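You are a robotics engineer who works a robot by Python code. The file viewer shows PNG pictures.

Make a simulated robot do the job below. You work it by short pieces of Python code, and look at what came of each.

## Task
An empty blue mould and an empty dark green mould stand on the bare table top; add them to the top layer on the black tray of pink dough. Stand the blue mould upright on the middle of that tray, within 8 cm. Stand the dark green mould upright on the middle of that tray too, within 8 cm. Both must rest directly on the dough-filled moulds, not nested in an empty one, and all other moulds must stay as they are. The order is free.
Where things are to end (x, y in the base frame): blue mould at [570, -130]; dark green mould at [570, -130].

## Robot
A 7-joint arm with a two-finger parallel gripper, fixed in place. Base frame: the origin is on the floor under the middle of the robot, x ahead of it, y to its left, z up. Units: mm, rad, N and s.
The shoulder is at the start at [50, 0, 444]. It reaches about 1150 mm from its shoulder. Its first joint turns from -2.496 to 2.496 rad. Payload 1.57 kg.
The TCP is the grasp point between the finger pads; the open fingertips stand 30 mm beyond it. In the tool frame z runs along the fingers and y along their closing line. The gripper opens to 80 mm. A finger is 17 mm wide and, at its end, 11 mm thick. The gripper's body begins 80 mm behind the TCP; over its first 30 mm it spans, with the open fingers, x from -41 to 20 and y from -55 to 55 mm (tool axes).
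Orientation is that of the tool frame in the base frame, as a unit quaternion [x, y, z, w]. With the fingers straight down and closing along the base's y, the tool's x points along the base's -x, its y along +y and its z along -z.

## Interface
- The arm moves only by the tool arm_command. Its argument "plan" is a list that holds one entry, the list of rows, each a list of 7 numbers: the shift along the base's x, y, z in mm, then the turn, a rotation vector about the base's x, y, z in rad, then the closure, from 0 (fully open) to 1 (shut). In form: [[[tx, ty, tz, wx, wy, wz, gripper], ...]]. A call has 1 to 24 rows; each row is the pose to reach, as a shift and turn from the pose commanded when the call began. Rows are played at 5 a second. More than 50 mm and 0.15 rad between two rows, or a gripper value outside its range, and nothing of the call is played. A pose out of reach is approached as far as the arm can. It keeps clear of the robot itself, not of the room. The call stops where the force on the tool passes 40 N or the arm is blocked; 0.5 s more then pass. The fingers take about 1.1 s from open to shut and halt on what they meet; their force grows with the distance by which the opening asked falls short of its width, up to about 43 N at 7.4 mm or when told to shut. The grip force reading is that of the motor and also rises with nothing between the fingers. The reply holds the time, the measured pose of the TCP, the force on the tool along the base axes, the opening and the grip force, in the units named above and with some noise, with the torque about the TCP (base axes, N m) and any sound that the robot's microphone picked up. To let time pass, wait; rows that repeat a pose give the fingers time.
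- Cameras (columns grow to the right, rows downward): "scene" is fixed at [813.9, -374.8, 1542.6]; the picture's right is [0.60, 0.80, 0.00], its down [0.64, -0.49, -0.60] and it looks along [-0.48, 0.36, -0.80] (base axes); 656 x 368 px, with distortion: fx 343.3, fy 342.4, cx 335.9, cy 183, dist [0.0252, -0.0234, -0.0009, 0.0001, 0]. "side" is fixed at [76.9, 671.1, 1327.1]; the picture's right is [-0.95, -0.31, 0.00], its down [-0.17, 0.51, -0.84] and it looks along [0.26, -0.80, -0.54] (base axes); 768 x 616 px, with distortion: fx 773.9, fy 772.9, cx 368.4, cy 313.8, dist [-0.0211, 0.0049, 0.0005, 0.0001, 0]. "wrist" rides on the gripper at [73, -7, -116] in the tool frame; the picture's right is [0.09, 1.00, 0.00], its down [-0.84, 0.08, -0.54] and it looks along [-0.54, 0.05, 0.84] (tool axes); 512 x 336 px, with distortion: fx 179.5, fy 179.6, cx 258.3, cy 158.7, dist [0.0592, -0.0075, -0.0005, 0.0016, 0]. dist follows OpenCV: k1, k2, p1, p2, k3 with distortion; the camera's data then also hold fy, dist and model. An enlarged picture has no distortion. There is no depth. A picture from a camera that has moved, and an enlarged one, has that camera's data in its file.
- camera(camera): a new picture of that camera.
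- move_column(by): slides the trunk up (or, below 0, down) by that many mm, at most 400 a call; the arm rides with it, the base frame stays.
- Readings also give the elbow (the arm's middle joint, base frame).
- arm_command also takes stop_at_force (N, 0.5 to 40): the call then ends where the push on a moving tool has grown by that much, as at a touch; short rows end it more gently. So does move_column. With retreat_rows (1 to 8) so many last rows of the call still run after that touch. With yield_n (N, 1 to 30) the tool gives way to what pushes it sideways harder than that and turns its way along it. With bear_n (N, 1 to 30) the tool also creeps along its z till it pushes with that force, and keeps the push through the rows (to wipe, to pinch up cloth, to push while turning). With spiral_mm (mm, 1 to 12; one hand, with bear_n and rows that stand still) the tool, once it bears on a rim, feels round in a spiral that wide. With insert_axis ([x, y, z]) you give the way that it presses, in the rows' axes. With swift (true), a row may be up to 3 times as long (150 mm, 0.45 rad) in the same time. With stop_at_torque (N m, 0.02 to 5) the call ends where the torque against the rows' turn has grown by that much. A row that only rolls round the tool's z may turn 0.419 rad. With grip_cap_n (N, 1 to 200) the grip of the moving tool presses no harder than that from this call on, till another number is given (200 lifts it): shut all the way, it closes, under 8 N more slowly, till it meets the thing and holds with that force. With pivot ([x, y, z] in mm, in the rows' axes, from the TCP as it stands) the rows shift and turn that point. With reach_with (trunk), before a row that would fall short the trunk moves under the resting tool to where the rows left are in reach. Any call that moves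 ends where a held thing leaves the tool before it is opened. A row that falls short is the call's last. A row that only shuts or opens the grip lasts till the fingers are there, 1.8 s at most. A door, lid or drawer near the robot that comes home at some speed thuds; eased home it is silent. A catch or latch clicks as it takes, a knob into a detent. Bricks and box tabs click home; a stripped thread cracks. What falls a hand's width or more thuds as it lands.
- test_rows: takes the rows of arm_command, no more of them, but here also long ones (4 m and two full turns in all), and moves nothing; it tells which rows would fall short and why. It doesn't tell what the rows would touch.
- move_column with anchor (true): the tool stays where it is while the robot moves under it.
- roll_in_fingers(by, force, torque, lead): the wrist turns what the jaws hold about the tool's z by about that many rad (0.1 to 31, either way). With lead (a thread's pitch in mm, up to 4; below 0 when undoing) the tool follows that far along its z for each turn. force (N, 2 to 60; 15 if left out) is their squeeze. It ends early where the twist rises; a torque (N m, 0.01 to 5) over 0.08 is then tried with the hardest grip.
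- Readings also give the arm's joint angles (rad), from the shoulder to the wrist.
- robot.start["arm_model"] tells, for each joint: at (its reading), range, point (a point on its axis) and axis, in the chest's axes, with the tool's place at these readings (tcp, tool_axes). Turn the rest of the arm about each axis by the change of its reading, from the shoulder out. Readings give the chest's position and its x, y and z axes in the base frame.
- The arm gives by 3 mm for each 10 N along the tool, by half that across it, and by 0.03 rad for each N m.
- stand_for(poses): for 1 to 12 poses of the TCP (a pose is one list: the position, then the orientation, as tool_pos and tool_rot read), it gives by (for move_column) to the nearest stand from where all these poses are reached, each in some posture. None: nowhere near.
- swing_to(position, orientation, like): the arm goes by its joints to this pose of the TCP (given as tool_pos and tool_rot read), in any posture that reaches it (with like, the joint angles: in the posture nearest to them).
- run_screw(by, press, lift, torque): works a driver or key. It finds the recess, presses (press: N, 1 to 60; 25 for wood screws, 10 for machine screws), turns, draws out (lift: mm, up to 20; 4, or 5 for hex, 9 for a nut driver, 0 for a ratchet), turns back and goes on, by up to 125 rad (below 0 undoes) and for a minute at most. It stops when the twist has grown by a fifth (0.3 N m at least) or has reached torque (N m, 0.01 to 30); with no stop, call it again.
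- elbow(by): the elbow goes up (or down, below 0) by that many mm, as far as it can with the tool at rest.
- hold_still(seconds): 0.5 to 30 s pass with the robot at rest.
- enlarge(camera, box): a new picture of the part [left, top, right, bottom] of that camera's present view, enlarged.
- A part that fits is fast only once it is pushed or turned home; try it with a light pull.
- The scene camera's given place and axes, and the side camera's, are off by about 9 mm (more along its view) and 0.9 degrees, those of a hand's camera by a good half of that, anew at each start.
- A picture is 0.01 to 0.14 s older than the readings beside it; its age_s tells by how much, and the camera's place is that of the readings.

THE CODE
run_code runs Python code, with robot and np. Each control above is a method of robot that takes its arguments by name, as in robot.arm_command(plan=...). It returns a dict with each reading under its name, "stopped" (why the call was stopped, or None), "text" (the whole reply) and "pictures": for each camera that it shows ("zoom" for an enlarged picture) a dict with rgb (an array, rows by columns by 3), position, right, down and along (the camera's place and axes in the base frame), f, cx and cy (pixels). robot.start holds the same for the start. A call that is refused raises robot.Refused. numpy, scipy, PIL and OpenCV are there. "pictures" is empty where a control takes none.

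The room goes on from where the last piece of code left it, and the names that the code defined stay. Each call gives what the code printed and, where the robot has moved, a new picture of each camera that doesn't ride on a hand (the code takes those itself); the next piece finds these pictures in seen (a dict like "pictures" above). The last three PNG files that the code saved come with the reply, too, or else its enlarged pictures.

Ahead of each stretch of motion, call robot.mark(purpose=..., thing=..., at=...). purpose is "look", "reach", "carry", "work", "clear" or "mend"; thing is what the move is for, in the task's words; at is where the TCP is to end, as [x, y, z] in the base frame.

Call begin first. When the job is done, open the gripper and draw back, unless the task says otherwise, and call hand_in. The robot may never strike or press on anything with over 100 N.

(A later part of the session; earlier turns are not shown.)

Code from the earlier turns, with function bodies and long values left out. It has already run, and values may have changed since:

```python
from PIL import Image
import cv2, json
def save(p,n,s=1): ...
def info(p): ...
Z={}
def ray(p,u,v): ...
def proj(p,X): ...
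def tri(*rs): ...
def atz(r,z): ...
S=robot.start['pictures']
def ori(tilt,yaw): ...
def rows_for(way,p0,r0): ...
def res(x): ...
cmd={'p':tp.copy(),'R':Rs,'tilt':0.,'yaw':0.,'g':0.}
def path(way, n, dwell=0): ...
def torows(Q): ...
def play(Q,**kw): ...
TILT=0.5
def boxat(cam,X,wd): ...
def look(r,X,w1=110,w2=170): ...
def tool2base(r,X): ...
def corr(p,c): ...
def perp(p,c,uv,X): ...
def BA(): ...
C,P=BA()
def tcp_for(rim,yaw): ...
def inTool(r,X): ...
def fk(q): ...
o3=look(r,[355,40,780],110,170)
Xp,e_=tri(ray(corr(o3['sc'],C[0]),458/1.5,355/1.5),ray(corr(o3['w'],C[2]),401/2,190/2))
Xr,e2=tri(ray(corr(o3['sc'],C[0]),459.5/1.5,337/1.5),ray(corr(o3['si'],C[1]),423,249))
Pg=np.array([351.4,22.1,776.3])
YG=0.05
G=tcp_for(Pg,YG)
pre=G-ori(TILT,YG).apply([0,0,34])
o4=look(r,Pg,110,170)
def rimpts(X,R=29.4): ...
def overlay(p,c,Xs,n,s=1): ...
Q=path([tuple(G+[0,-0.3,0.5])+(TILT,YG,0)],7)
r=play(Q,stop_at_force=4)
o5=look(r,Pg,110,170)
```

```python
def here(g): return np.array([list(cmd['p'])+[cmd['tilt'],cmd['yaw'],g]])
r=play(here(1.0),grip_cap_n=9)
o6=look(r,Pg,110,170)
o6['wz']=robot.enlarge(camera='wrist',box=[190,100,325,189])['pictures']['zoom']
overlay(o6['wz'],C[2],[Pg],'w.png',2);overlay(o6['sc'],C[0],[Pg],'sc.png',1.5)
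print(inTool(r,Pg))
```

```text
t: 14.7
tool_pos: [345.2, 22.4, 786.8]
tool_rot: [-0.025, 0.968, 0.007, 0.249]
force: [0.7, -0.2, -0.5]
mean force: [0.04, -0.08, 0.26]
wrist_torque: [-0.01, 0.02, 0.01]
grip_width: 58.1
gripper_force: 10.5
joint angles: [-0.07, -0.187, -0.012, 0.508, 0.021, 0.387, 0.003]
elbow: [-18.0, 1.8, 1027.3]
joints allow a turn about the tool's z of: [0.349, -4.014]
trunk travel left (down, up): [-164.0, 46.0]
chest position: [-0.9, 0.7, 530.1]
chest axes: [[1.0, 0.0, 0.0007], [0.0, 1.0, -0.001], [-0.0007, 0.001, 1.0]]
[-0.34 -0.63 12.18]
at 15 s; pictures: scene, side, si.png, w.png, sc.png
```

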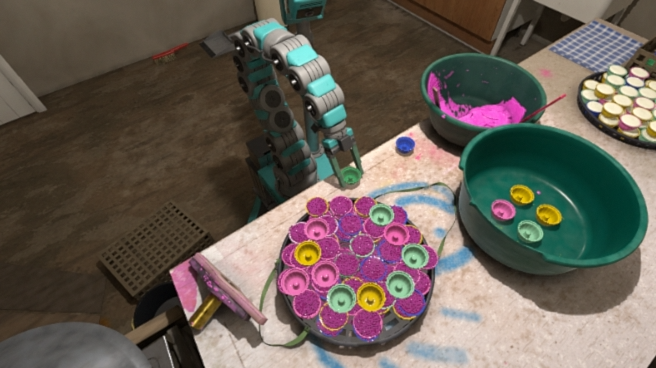

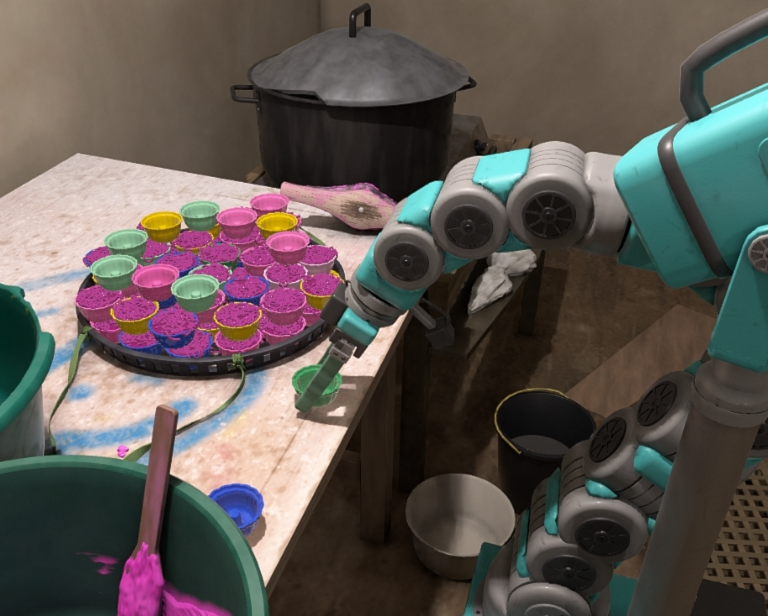

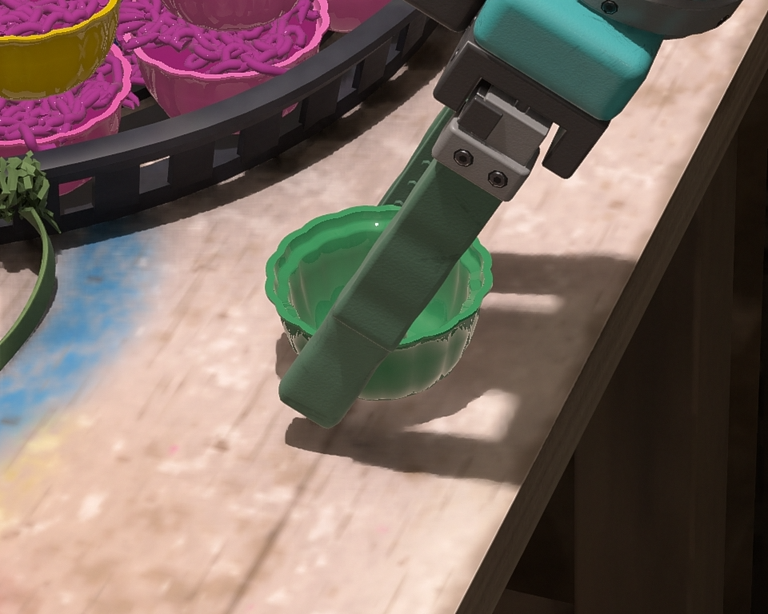

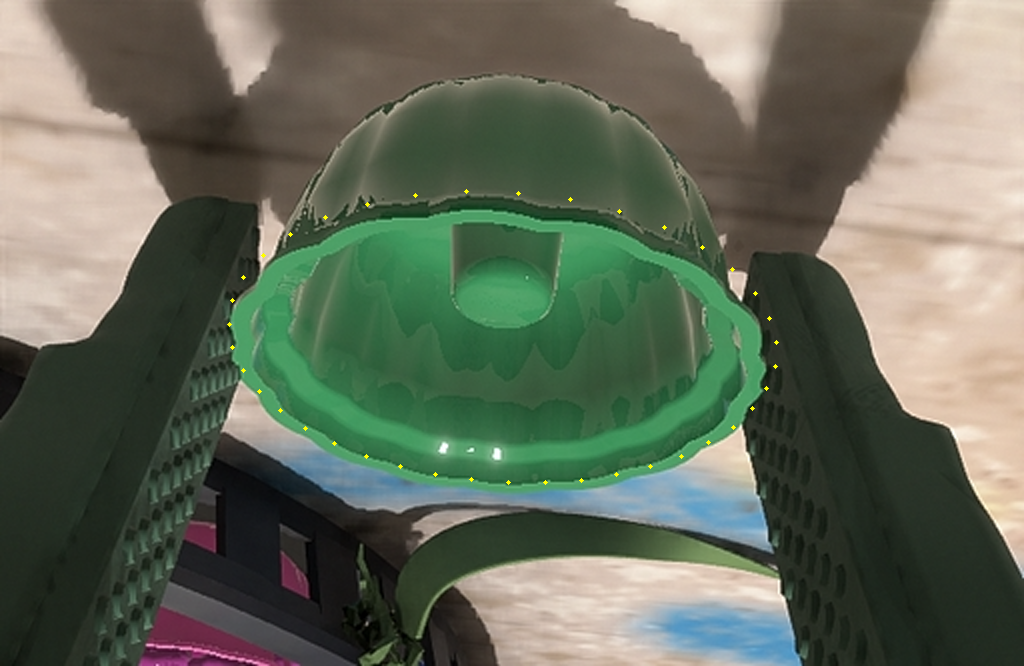

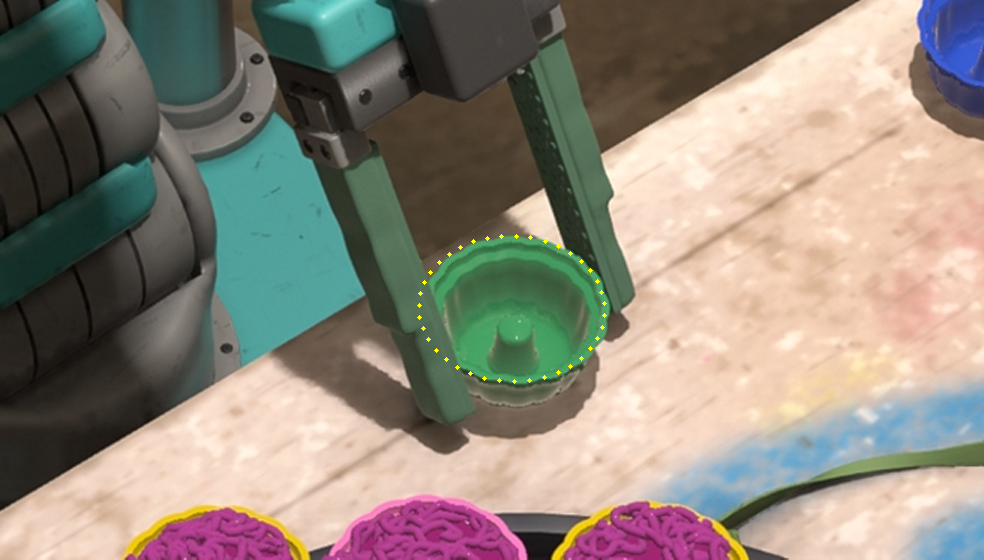

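```python
held=np.array([-0.6,0,12.5])
YP=-0.2
Tg=np.array([615.5,-124.5,842.0])
E=Tg-ori(TILT,YP).apply(held);print(E)
Q=path([(347,19,835,TILT,0.05,1),(385,-18,890,TILT,-0.02,1),(470,-80,910,TILT,-0.12,1),(575,-118,908,TILT,YP,1),(E[0]-2,E[1],884,TILT,YP,1)],19)
robot.mark(purpose='carry',thing='dark green mould',at=[float(a) for a in E])
r=play(Q)
if r:
    X=tool2base(r,held);print(X)
    o7=look(r,[600,-125,840],130,220)
    o7['wz']=robot.enlarge(camera='wrist',box=[150,60,360,198])['pictures']['zoom']
    overlay(o7['wz'],C[2],[X,P['F_blue'],P['F_mint']],'w.png',2);overlay(o7['sc'],C[0],[X],'sc.png',1.5);overlay(o7['si'],C[1],[X],'si.png',1)
```

```text
[ 609.11 -123.2   852.68]
t: 19.6
tool_pos: [606.8, -123.2, 881.1]
tool_rot: [0.095, 0.964, -0.025, 0.245]
force: [-0.6, 0.3, 0.3]
wrist_torque: [0.0, 0.02, 0.01]
grip_width: 58.1
gripper_force: 10.2
joint angles: [0.112, 0.094, 0.051, 0.194, -0.112, 0.527, 0.003]
elbow: [257.7, -56.5, 1043.1]
joints allow a turn about the tool's z of: [2.967, -2.967]
trunk travel left (down, up): [-164.0, 46.0]
chest position: [0.9, 0.5, 528.4]
chest axes: [[1.0, 0.0, -0.0013], [0.0, 1.0, -0.0005], [0.0013, 0.0005, 1.0]]
[ 613.17 -124.49  870.4 ]
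at 20 s; pictures: scene, side, w.png, sc.png, si.png
```

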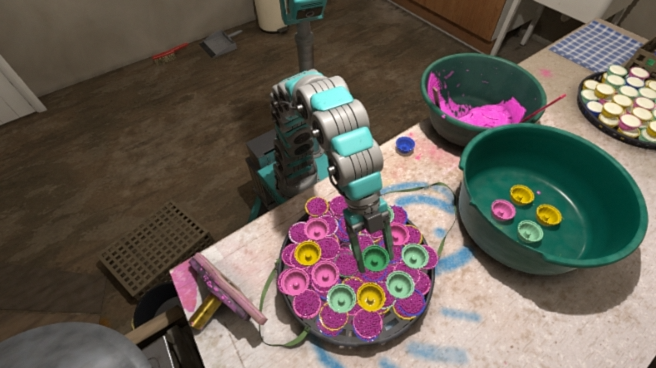

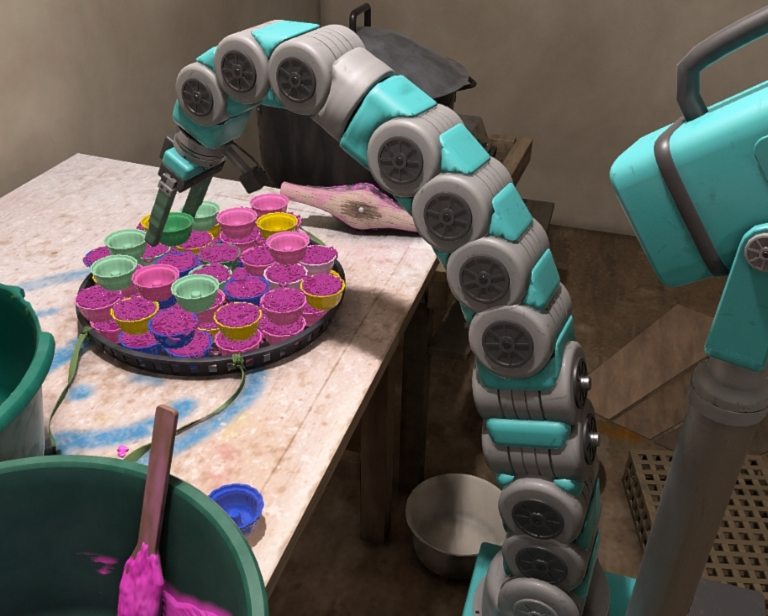

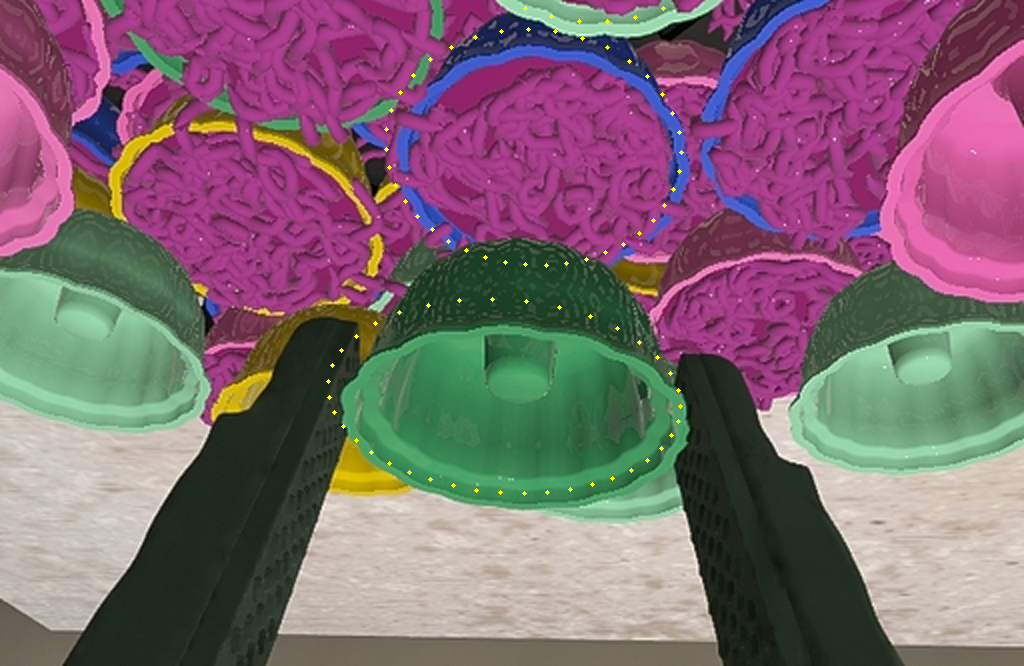

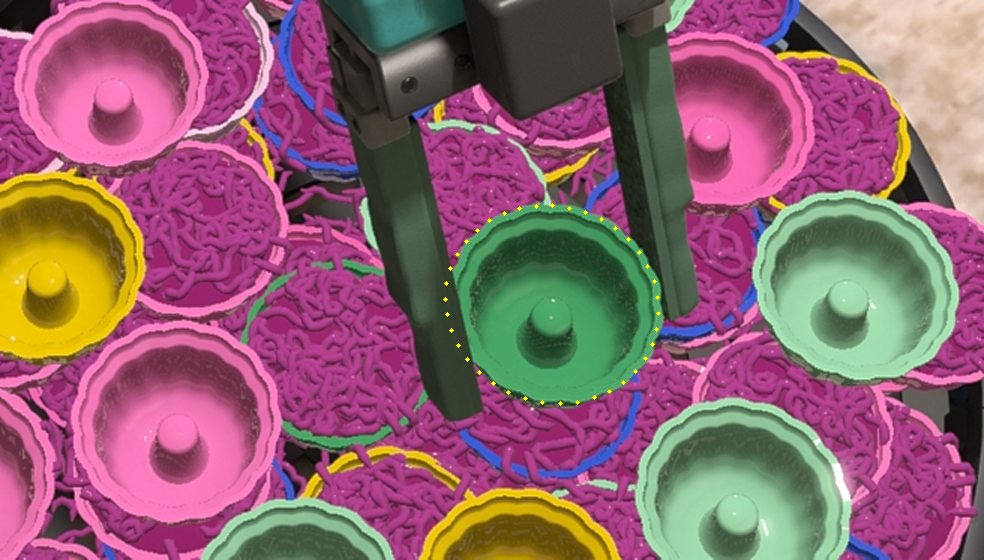

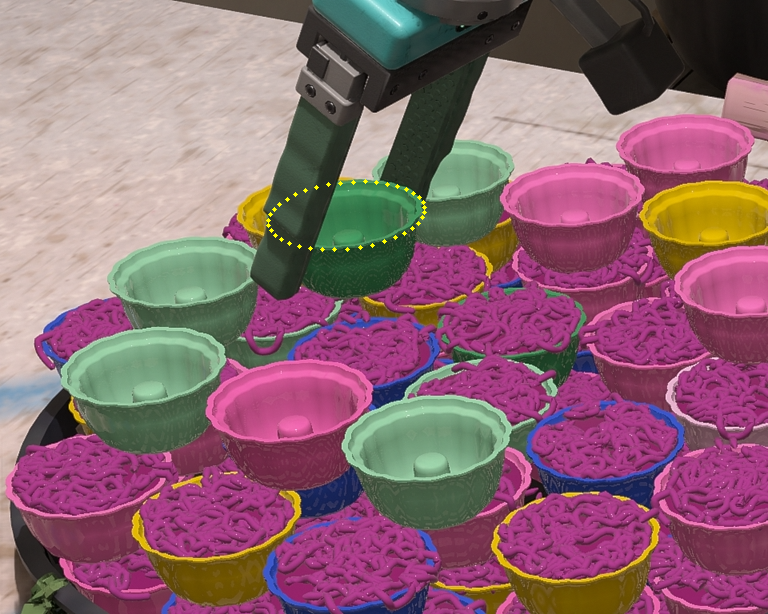

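```python
off=np.array(r['tool_pos'])-cmd['p'];print(off)
Ec=E-off+[-0.5,0,0]
z0=cmd['p'][2]
dz=np.array([3,8,13,18,22,25,26.8,28,29,30,30.8])
fr=np.minimum(1,dz/15)
Q=np.array([[cmd['p'][0]+f_*(Ec[0]-cmd['p'][0]),cmd['p'][1]+f_*(Ec[1]-cmd['p'][1]),z0-d,TILT,YP,1] for d,f_ in zip(dz,fr)])
r=play(Q,stop_at_force=2)
X=tool2base(r,held);print(X)
o8=look(r,[605,-125,835],110,170)
o8['wz']=robot.enlarge(camera='wrist',box=[150,60,360,198])['pictures']['zoom'];save(o8['wz'],'w.png',2)
overlay(o8['sc'],C[0],[Tg],'sc.png',1.5);overlay(o8['si'],C[1],[Tg],'si.png',1)
```

```text
[-0.31  0.   -2.9 ]
t: 22.0
tool_pos: [608.7, -122.7, 853.3]
tool_rot: [0.095, 0.964, -0.025, 0.245]
force: [-0.4, 0.0, 0.8]
wrist_torque: [0.05, 0.01, 0.0]
grip_width: 58.1
gripper_force: 9.9
joint angles: [0.117, 0.082, 0.052, 0.234, -0.115, 0.485, 0.012]
elbow: [255.9, -51.9, 1040.5]
joints allow a turn about the tool's z of: [3.142, -3.142]
trunk travel left (down, up): [-164.0, 46.0]
chest position: [0.9, 0.5, 528.4]
chest axes: [[1.0, 0.0, -0.0013], [0.0, 1.0, -0.0005], [0.0013, 0.0005, 1.0]]
[ 615.07 -123.99  842.6 ]
at 22 s; pictures: scene, side, w.png, sc.png, si.png
```

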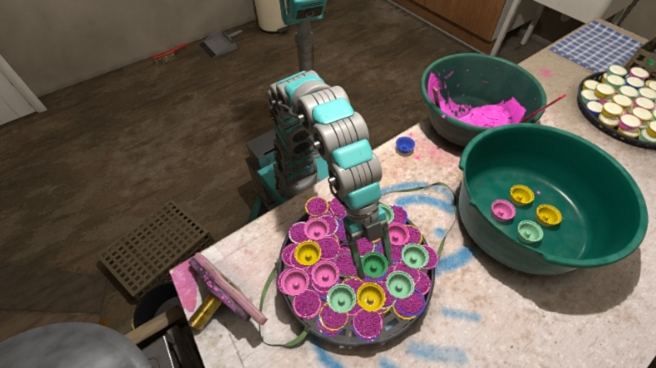

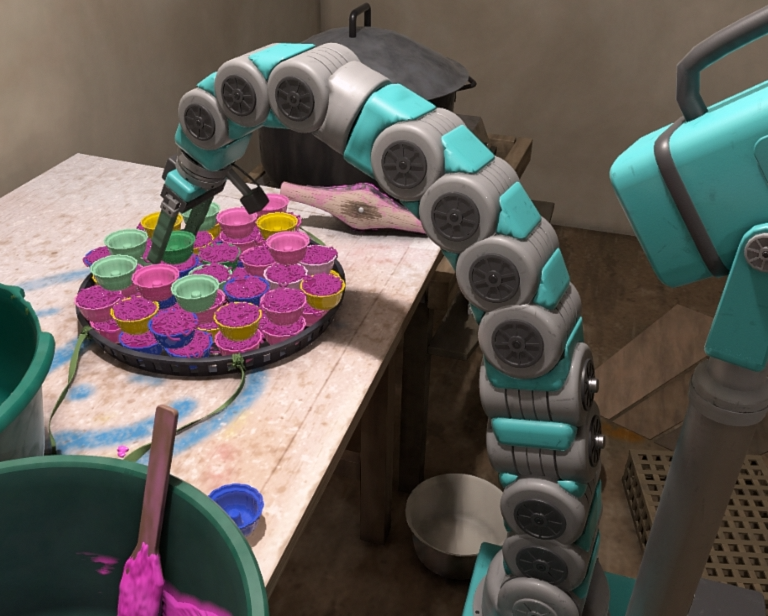

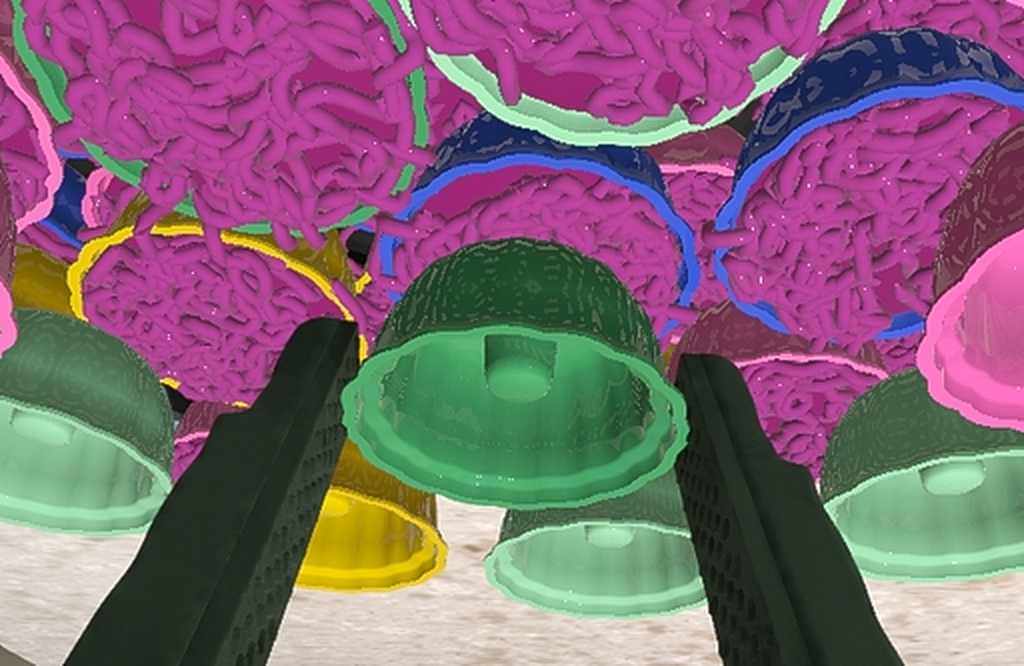

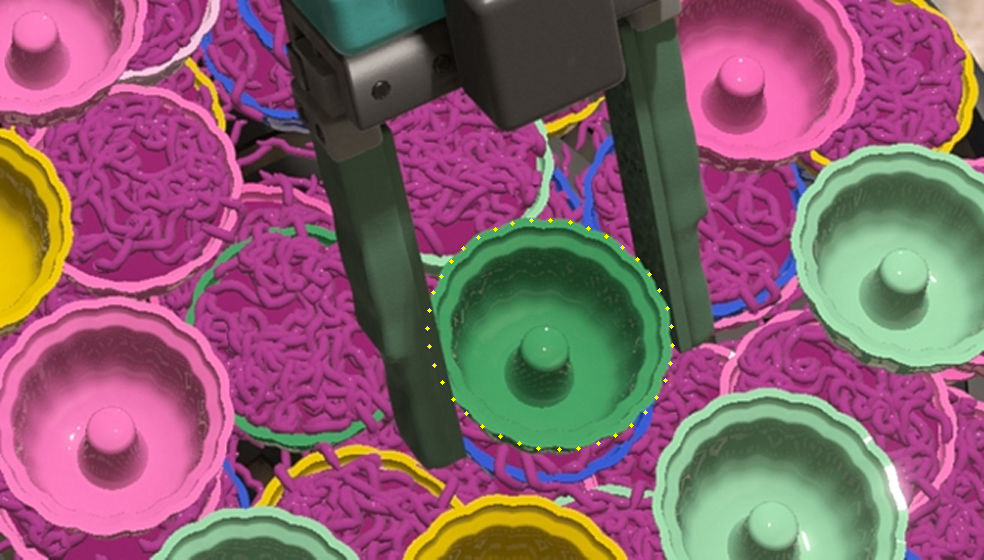

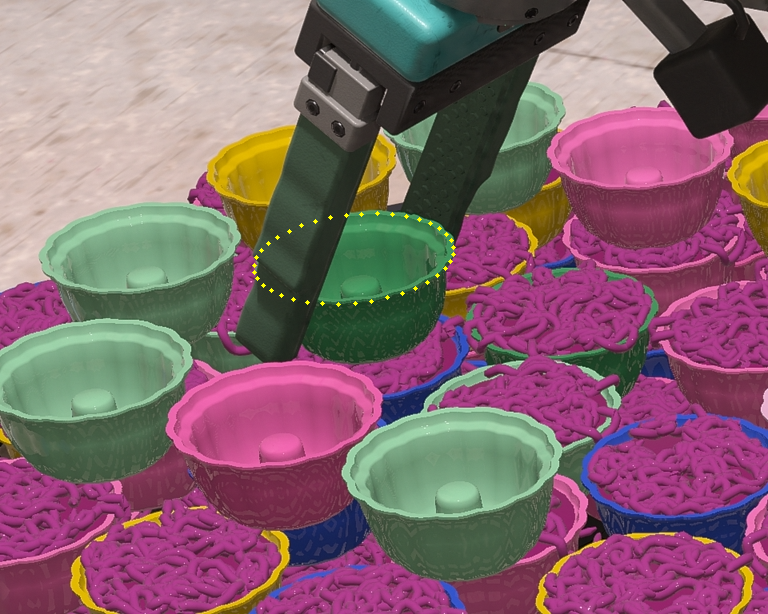

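```python
Q=np.vstack([here(1)-[0,0,d,0,0,0] for d in (0.7,1.4,2.0,2.6)])
r=play(Q,stop_at_force=1.5)
print(tool2base(r,held))
```

```text
t: 23.2
tool_pos: [609.6, -123.2, 852.8]
tool_rot: [0.095, 0.964, -0.025, 0.245]
force: [1.0, 0.4, 0.1]
wrist_torque: [-0.01, -0.05, -0.05]
grip_width: 58.1
gripper_force: 10.6
joint angles: [0.117, 0.082, 0.052, 0.236, -0.115, 0.483, 0.012]
elbow: [253.6, -58.2, 1041.6]
joints allow a turn about the tool's z of: [3.142, -3.142]
trunk travel left (down, up): [-165.0, 45.0]
chest position: [0.9, 0.5, 528.4]
chest axes: [[1.0, 0.0, -0.0013], [0.0, 1.0, -0.0005], [0.0013, 0.0005, 1.0]]
stopped in row 4: the force on the tool changed by as much as was asked; the commanded pose now lies on the row's line, as far along as the tool got
[ 615.97 -124.49  842.1 ]
at 23 s; pictures: scene, side
```

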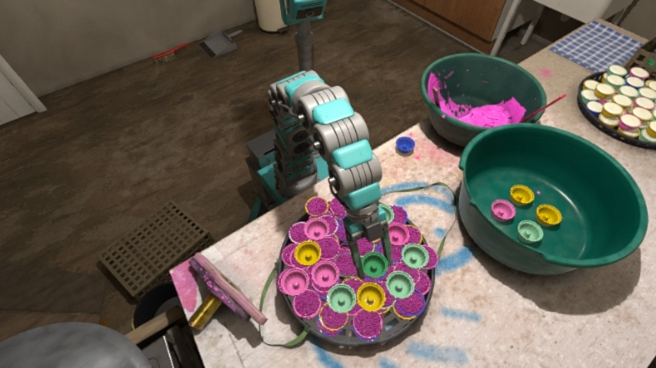

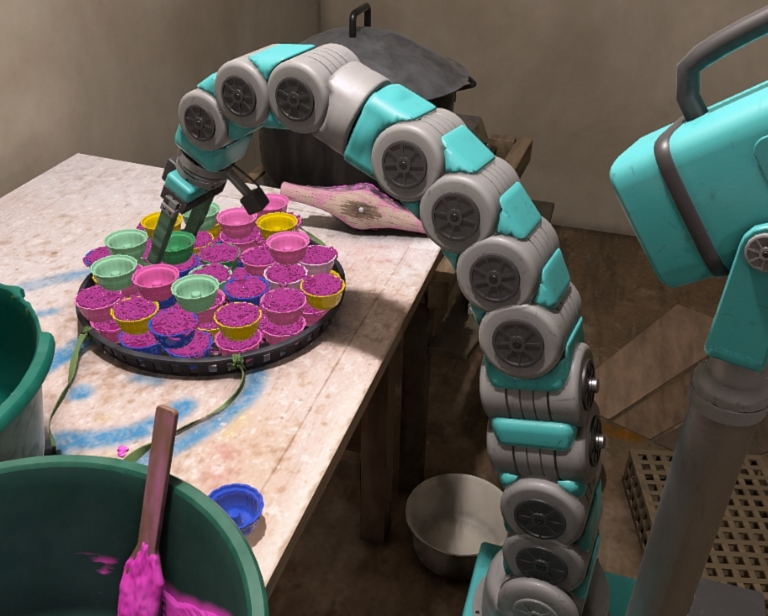

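```python
robot.mark(purpose='clear',thing='dark green mould',at=[598,-121,898])
r=play(here(0.06))
o9=look(r,[605,-125,835],110,170)
o9['wz']=robot.enlarge(camera='wrist',box=[150,60,360,198])['pictures']['zoom'];save(o9['wz'],'w.png',2)
overlay(o9['sc'],C[0],[Tg],'sc.png',1.5);overlay(o9['si'],C[1],[Tg],'si.png',1)
```

```text
t: 24.0
tool_pos: [609.7, -123.6, 853.0]
tool_rot: [0.094, 0.965, -0.024, 0.244]
force: [0.2, 0.4, 0.4]
mean force: [0.04, -0.05, -0.15]
wrist_torque: [0.0, 0.0, 0.02]
grip_width: 74.7
gripper_force: 0.0
joint angles: [0.117, 0.082, 0.052, 0.234, -0.117, 0.485, 0.012]
elbow: [255.7, -55.7, 1041.5]
joints allow a turn about the tool's z of: [3.142, -3.142]
trunk travel left (down, up): [-165.0, 45.0]
chest position: [0.9, 0.5, 528.4]
chest axes: [[1.0, 0.0, -0.0013], [0.0, 1.0, -0.0005], [0.0013, 0.0005, 1.0]]
at 24 s; pictures: scene, side, w.png, sc.png, si.png
```

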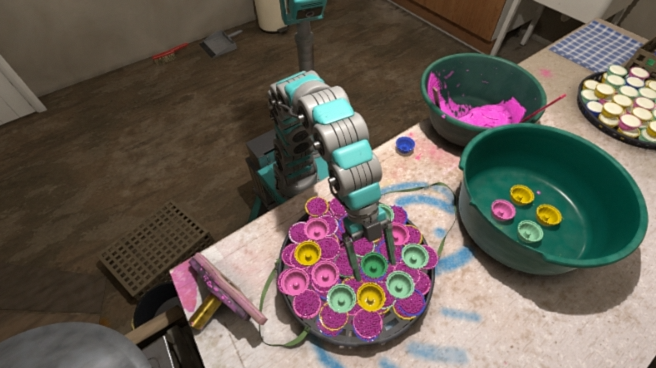

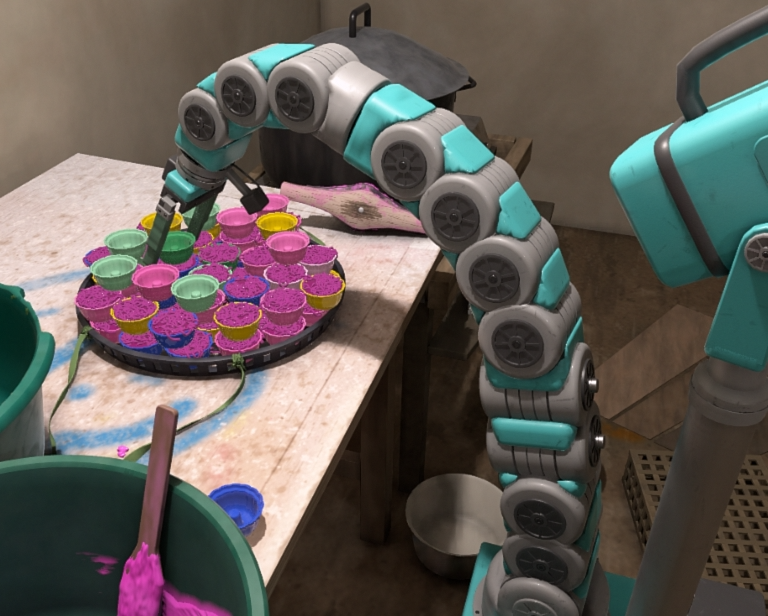

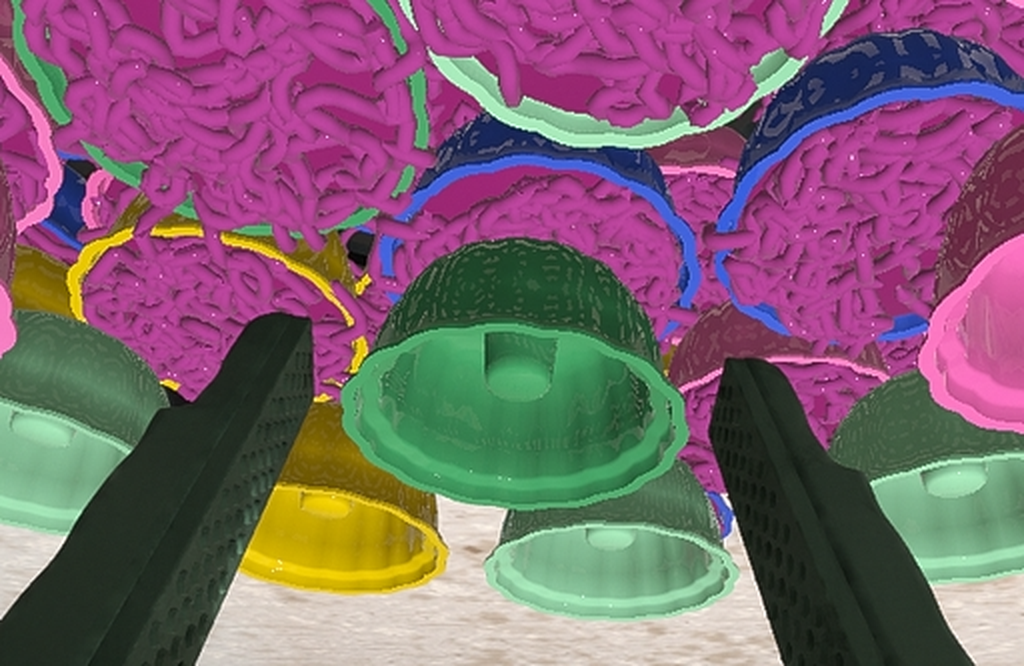

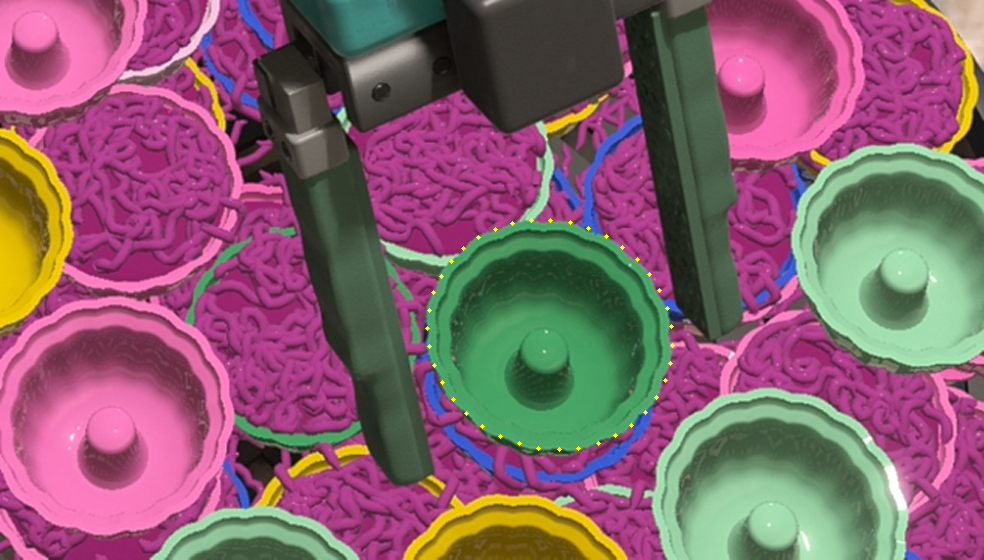

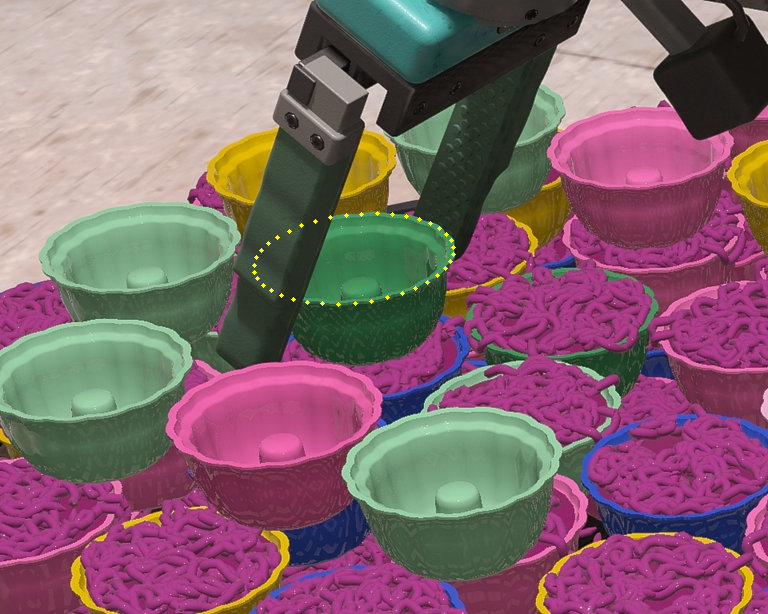

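```python
print('basin lug',tri(ray(corr(S['scene'],C[0]),461,164),ray(corr(S['side'],C[1]),50,350)))
Q=path([(604,-122,878,TILT,YP,0.06),(596,-120.5,900,TILT,YP,0.06)],6)
r=play(Q)
Pb=P['b'].copy();YB=0.45
G=tcp_for(Pb,YB);pre=G-ori(TILT,YB).apply([0,0,36]);print(G,pre)
if r:
    robot.mark(purpose='reach',thing='blue mould',at=[float(a) for a in G])
    Q=path([(530,-80,918,TILT,-0.1,0.03),(390,75,895,TILT,0.2,0),(330,195,850,TILT,YB-0.02,0),tuple(pre)+(TILT,YB,0)],19)
    r=play(Q)
    o10=look(r,Pb,110,170)
    overlay(o10['w'],C[2],[Pb],'w.png',2);overlay(o10['sc'],C[0],[Pb],'sc.png',1.5)
    print(inTool(r,Pb))
```

```text
basin lug (array([559.74, 198.56, 891.59]), [0.5, 0.5])
t: 25.6
tool_pos: [596.5, -118.5, 899.1]
tool_rot: [0.094, 0.965, -0.024, 0.244]
force: [0.3, -0.2, 0.4]
wrist_torque: [0.0, 0.01, 0.01]
grip_width: 74.7
gripper_force: 0.0
joint angles: [0.108, 0.093, 0.047, 0.18, -0.11, 0.548, 0.003]
elbow: [251.9, -49.3, 1048.1]
joints allow a turn about the tool's z of: [2.967, -2.967]
trunk travel left (down, up): [-165.0, 45.0]
chest position: [0.9, 0.5, 528.4]
chest axes: [[1.0, 0.0, -0.0013], [0.0, 1.0, -0.0006], [0.0013, 0.0006, 1.0]]
[352.63 227.67 786.66] [337.09 220.16 818.26]
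t: 30.4
tool_pos: [336.8, 221.8, 818.8]
tool_rot: [-0.214, 0.945, 0.056, 0.242]
force: [0.4, -0.7, -1.2]
wrist_torque: [-0.02, -0.03, 0.04]
grip_width: 78.9
gripper_force: 0.1
joint angles: [-0.632, -0.12, -0.089, 0.44, 0.094, 0.415, 0.159]
elbow: [24.9, 31.7, 1045.8]
joints allow a turn about the tool's z of: [0.0, -4.014]
trunk travel left (down, up): [-165.0, 45.0]
chest position: [0.3, 0.8, 529.2]
chest axes: [[1.0, 0.0, 0.0004], [0.0, 1.0, -0.0014], [-0.0004, 0.0014, 1.0]]
[-0.21 -1.6  48.5 ]
at 30 s; pictures: scene, side, si.png, w.png, sc.png
```

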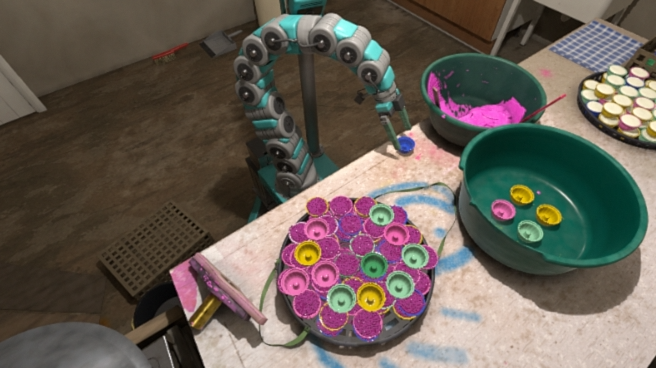

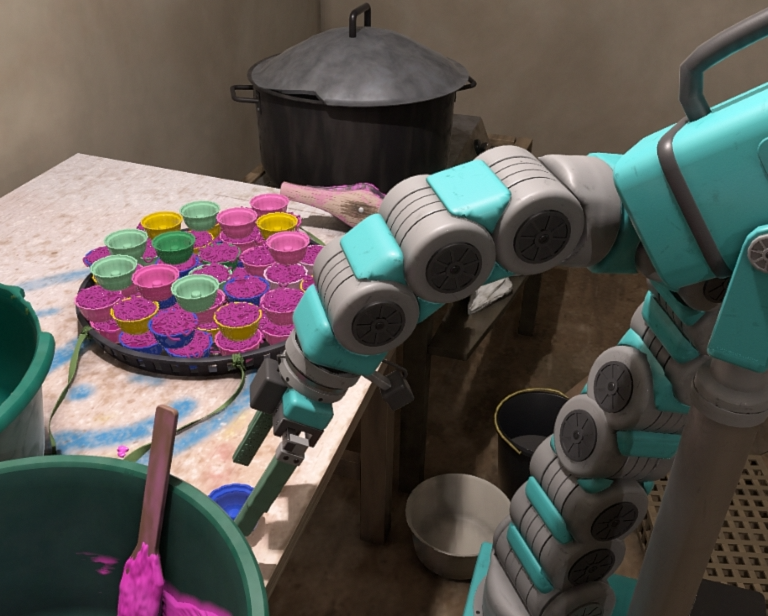

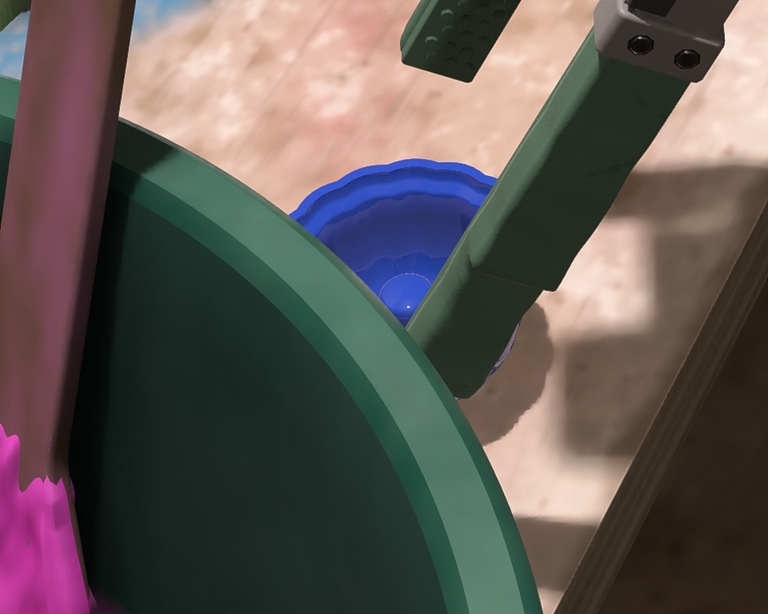

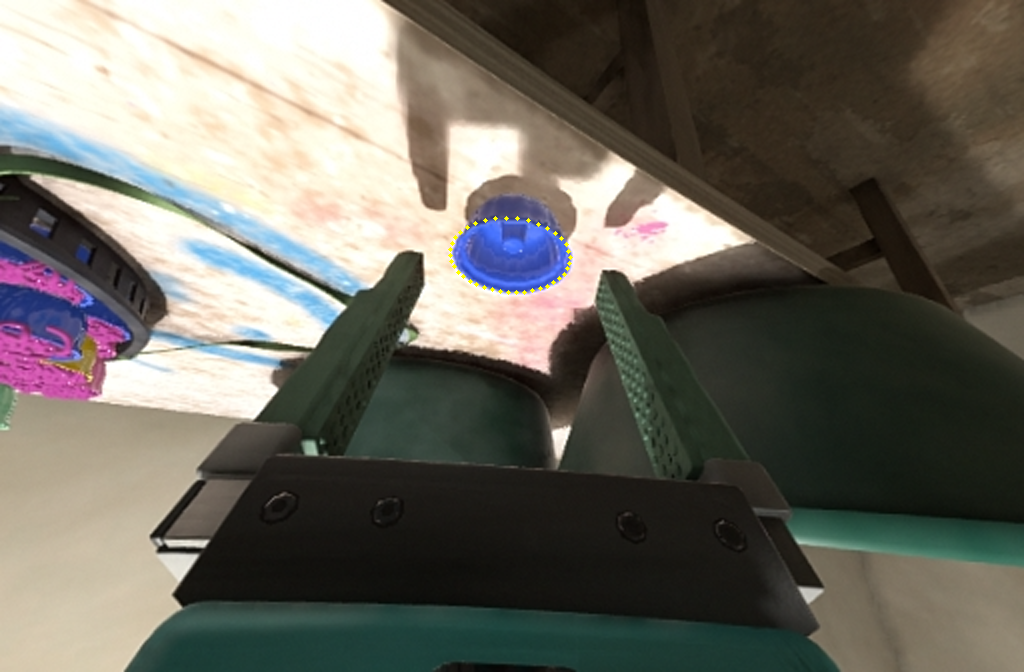

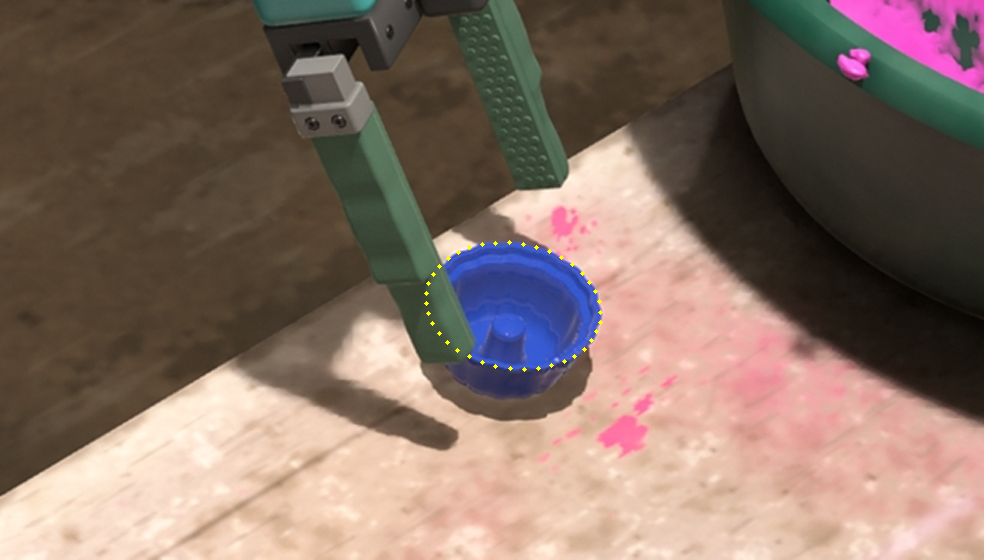

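```python
Q=path([tuple(G+[0.4,-0.8,0.3])+(TILT,YB,0)],7)
r=play(Q,stop_at_force=4)
o11=look(r,Pb,110,170)
overlay(o11['w'],C[2],[Pb],'w.png',2);overlay(o11['sc'],C[0],[Pb],'sc.png',1.5)
print(inTool(r,Pb))
z=robot.enlarge(camera='scene',box=[265,185,450,355])['pictures']['zoom']
Image.fromarray(np.vstack([Z['sc_tray']['rgb'],z['rgb']]).astype(np.uint8)).save('si.png')
```

```text
t: 32.4
tool_pos: [353.7, 228.1, 786.4]
tool_rot: [-0.214, 0.945, 0.056, 0.242]
force: [0.3, -0.5, -0.5]
wrist_torque: [0.0, -0.01, -0.01]
grip_width: 78.9
gripper_force: 0.1
joint angles: [-0.634, -0.112, -0.087, 0.466, 0.094, 0.374, 0.152]
elbow: [43.7, 46.5, 1036.9]
joints allow a turn about the tool's z of: [0.0, -4.014]
trunk travel left (down, up): [-165.0, 45.0]
chest position: [0.4, 0.9, 529.2]
chest axes: [[1.0, 0.0, 0.0003], [0.0, 1.0, -0.0015], [-0.0003, 0.0015, 1.0]]
[-0.05  0.08 11.46]
at 32 s; pictures: scene, side, w.png, sc.png, si.png
```

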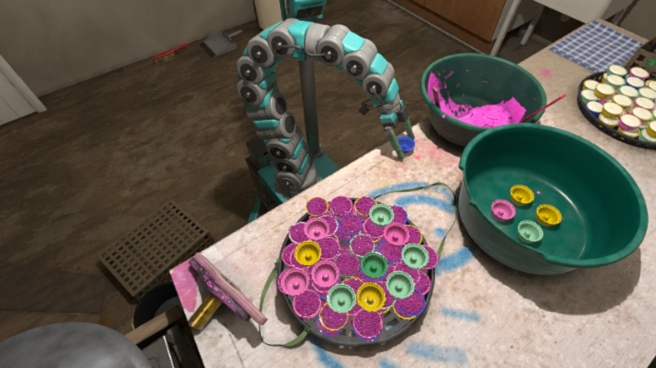

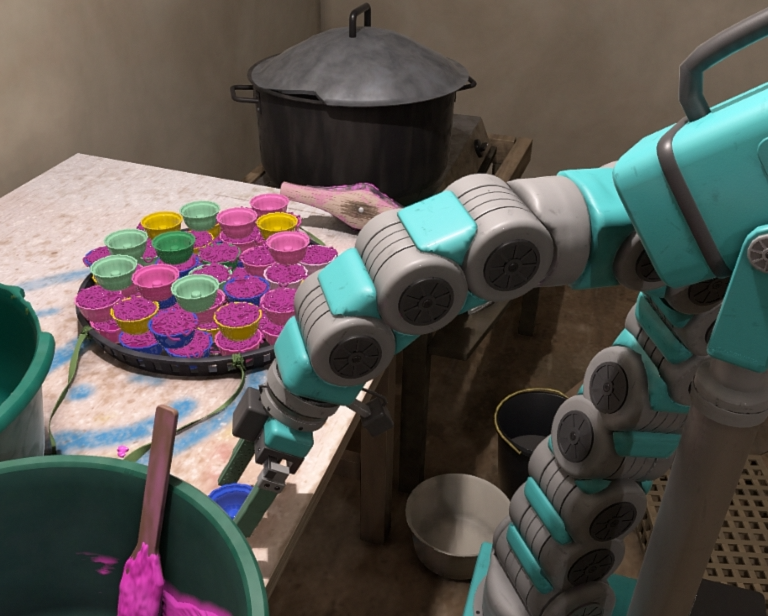

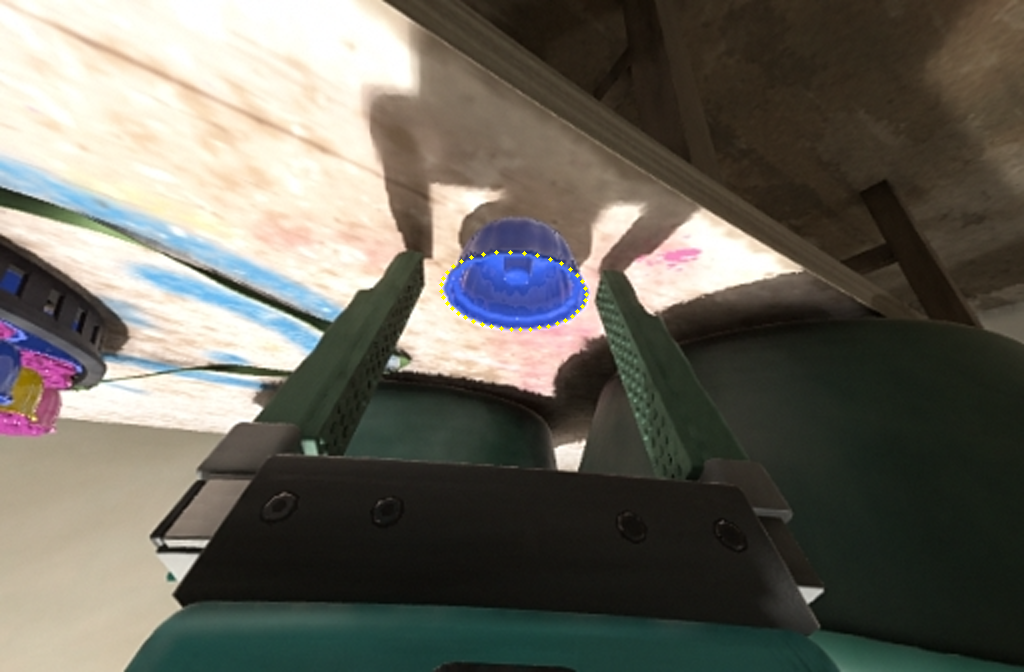

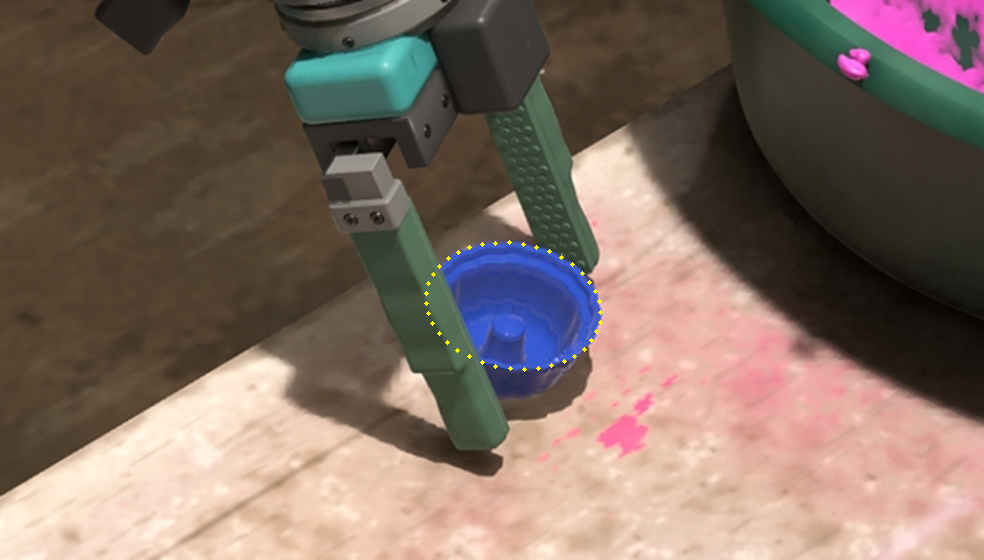

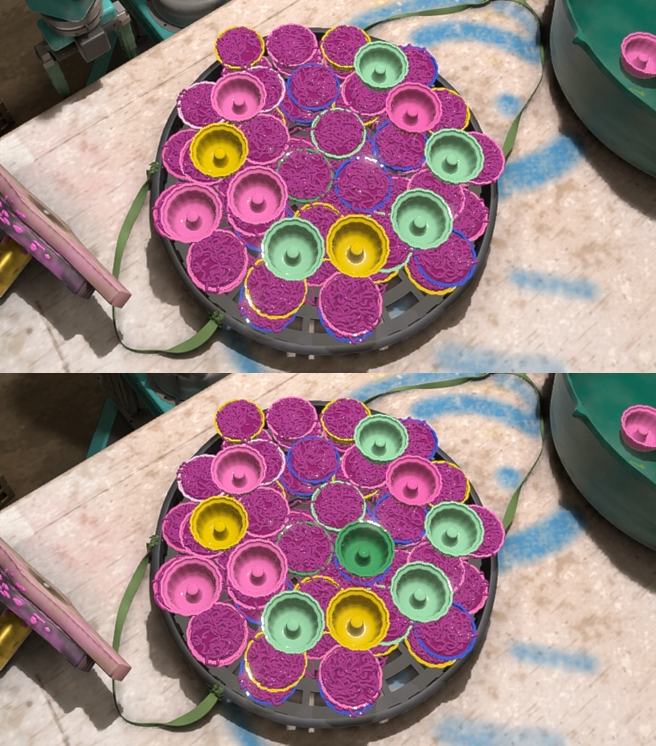

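```python
r=play(here(1.0),grip_cap_n=9)
o12=look(r,Pb,110,170)
o12['wz']=robot.enlarge(camera='wrist',box=[190,100,325,189])['pictures']['zoom']
overlay(o12['wz'],C[2],[Pb],'w.png',2);overlay(o12['sc'],C[0],[Pb],'sc.png',1.5)
print(inTool(r,Pb))
z=robot.enlarge(camera='scene',box=boxat('scene',[555,-107,825],110))['pictures']['zoom']
overlay(z,C[0],[P['F_mint'],Tg],'si.png',1.5)
```

```text
t: 34.5
tool_pos: [353.0, 225.4, 786.8]
tool_rot: [-0.215, 0.945, 0.056, 0.241]
force: [0.5, 0.6, 0.2]
mean force: [0.11, 0.01, 0.06]
wrist_torque: [0.02, 0.04, 0.01]
grip_width: 57.5
gripper_force: 10.3
joint angles: [-0.632, -0.112, -0.086, 0.466, 0.094, 0.374, 0.15]
elbow: [42.6, 39.4, 1038.8]
joints allow a turn about the tool's z of: [0.0, -4.014]
trunk travel left (down, up): [-165.0, 45.0]
chest position: [0.3, 0.8, 529.2]
chest axes: [[1.0, 0.0, 0.0004], [0.0, 1.0, -0.0014], [-0.0004, 0.0014, 1.0]]
[-1.46  2.2  12.68]
at 35 s; pictures: scene, side, w.png, sc.png, si.png
```

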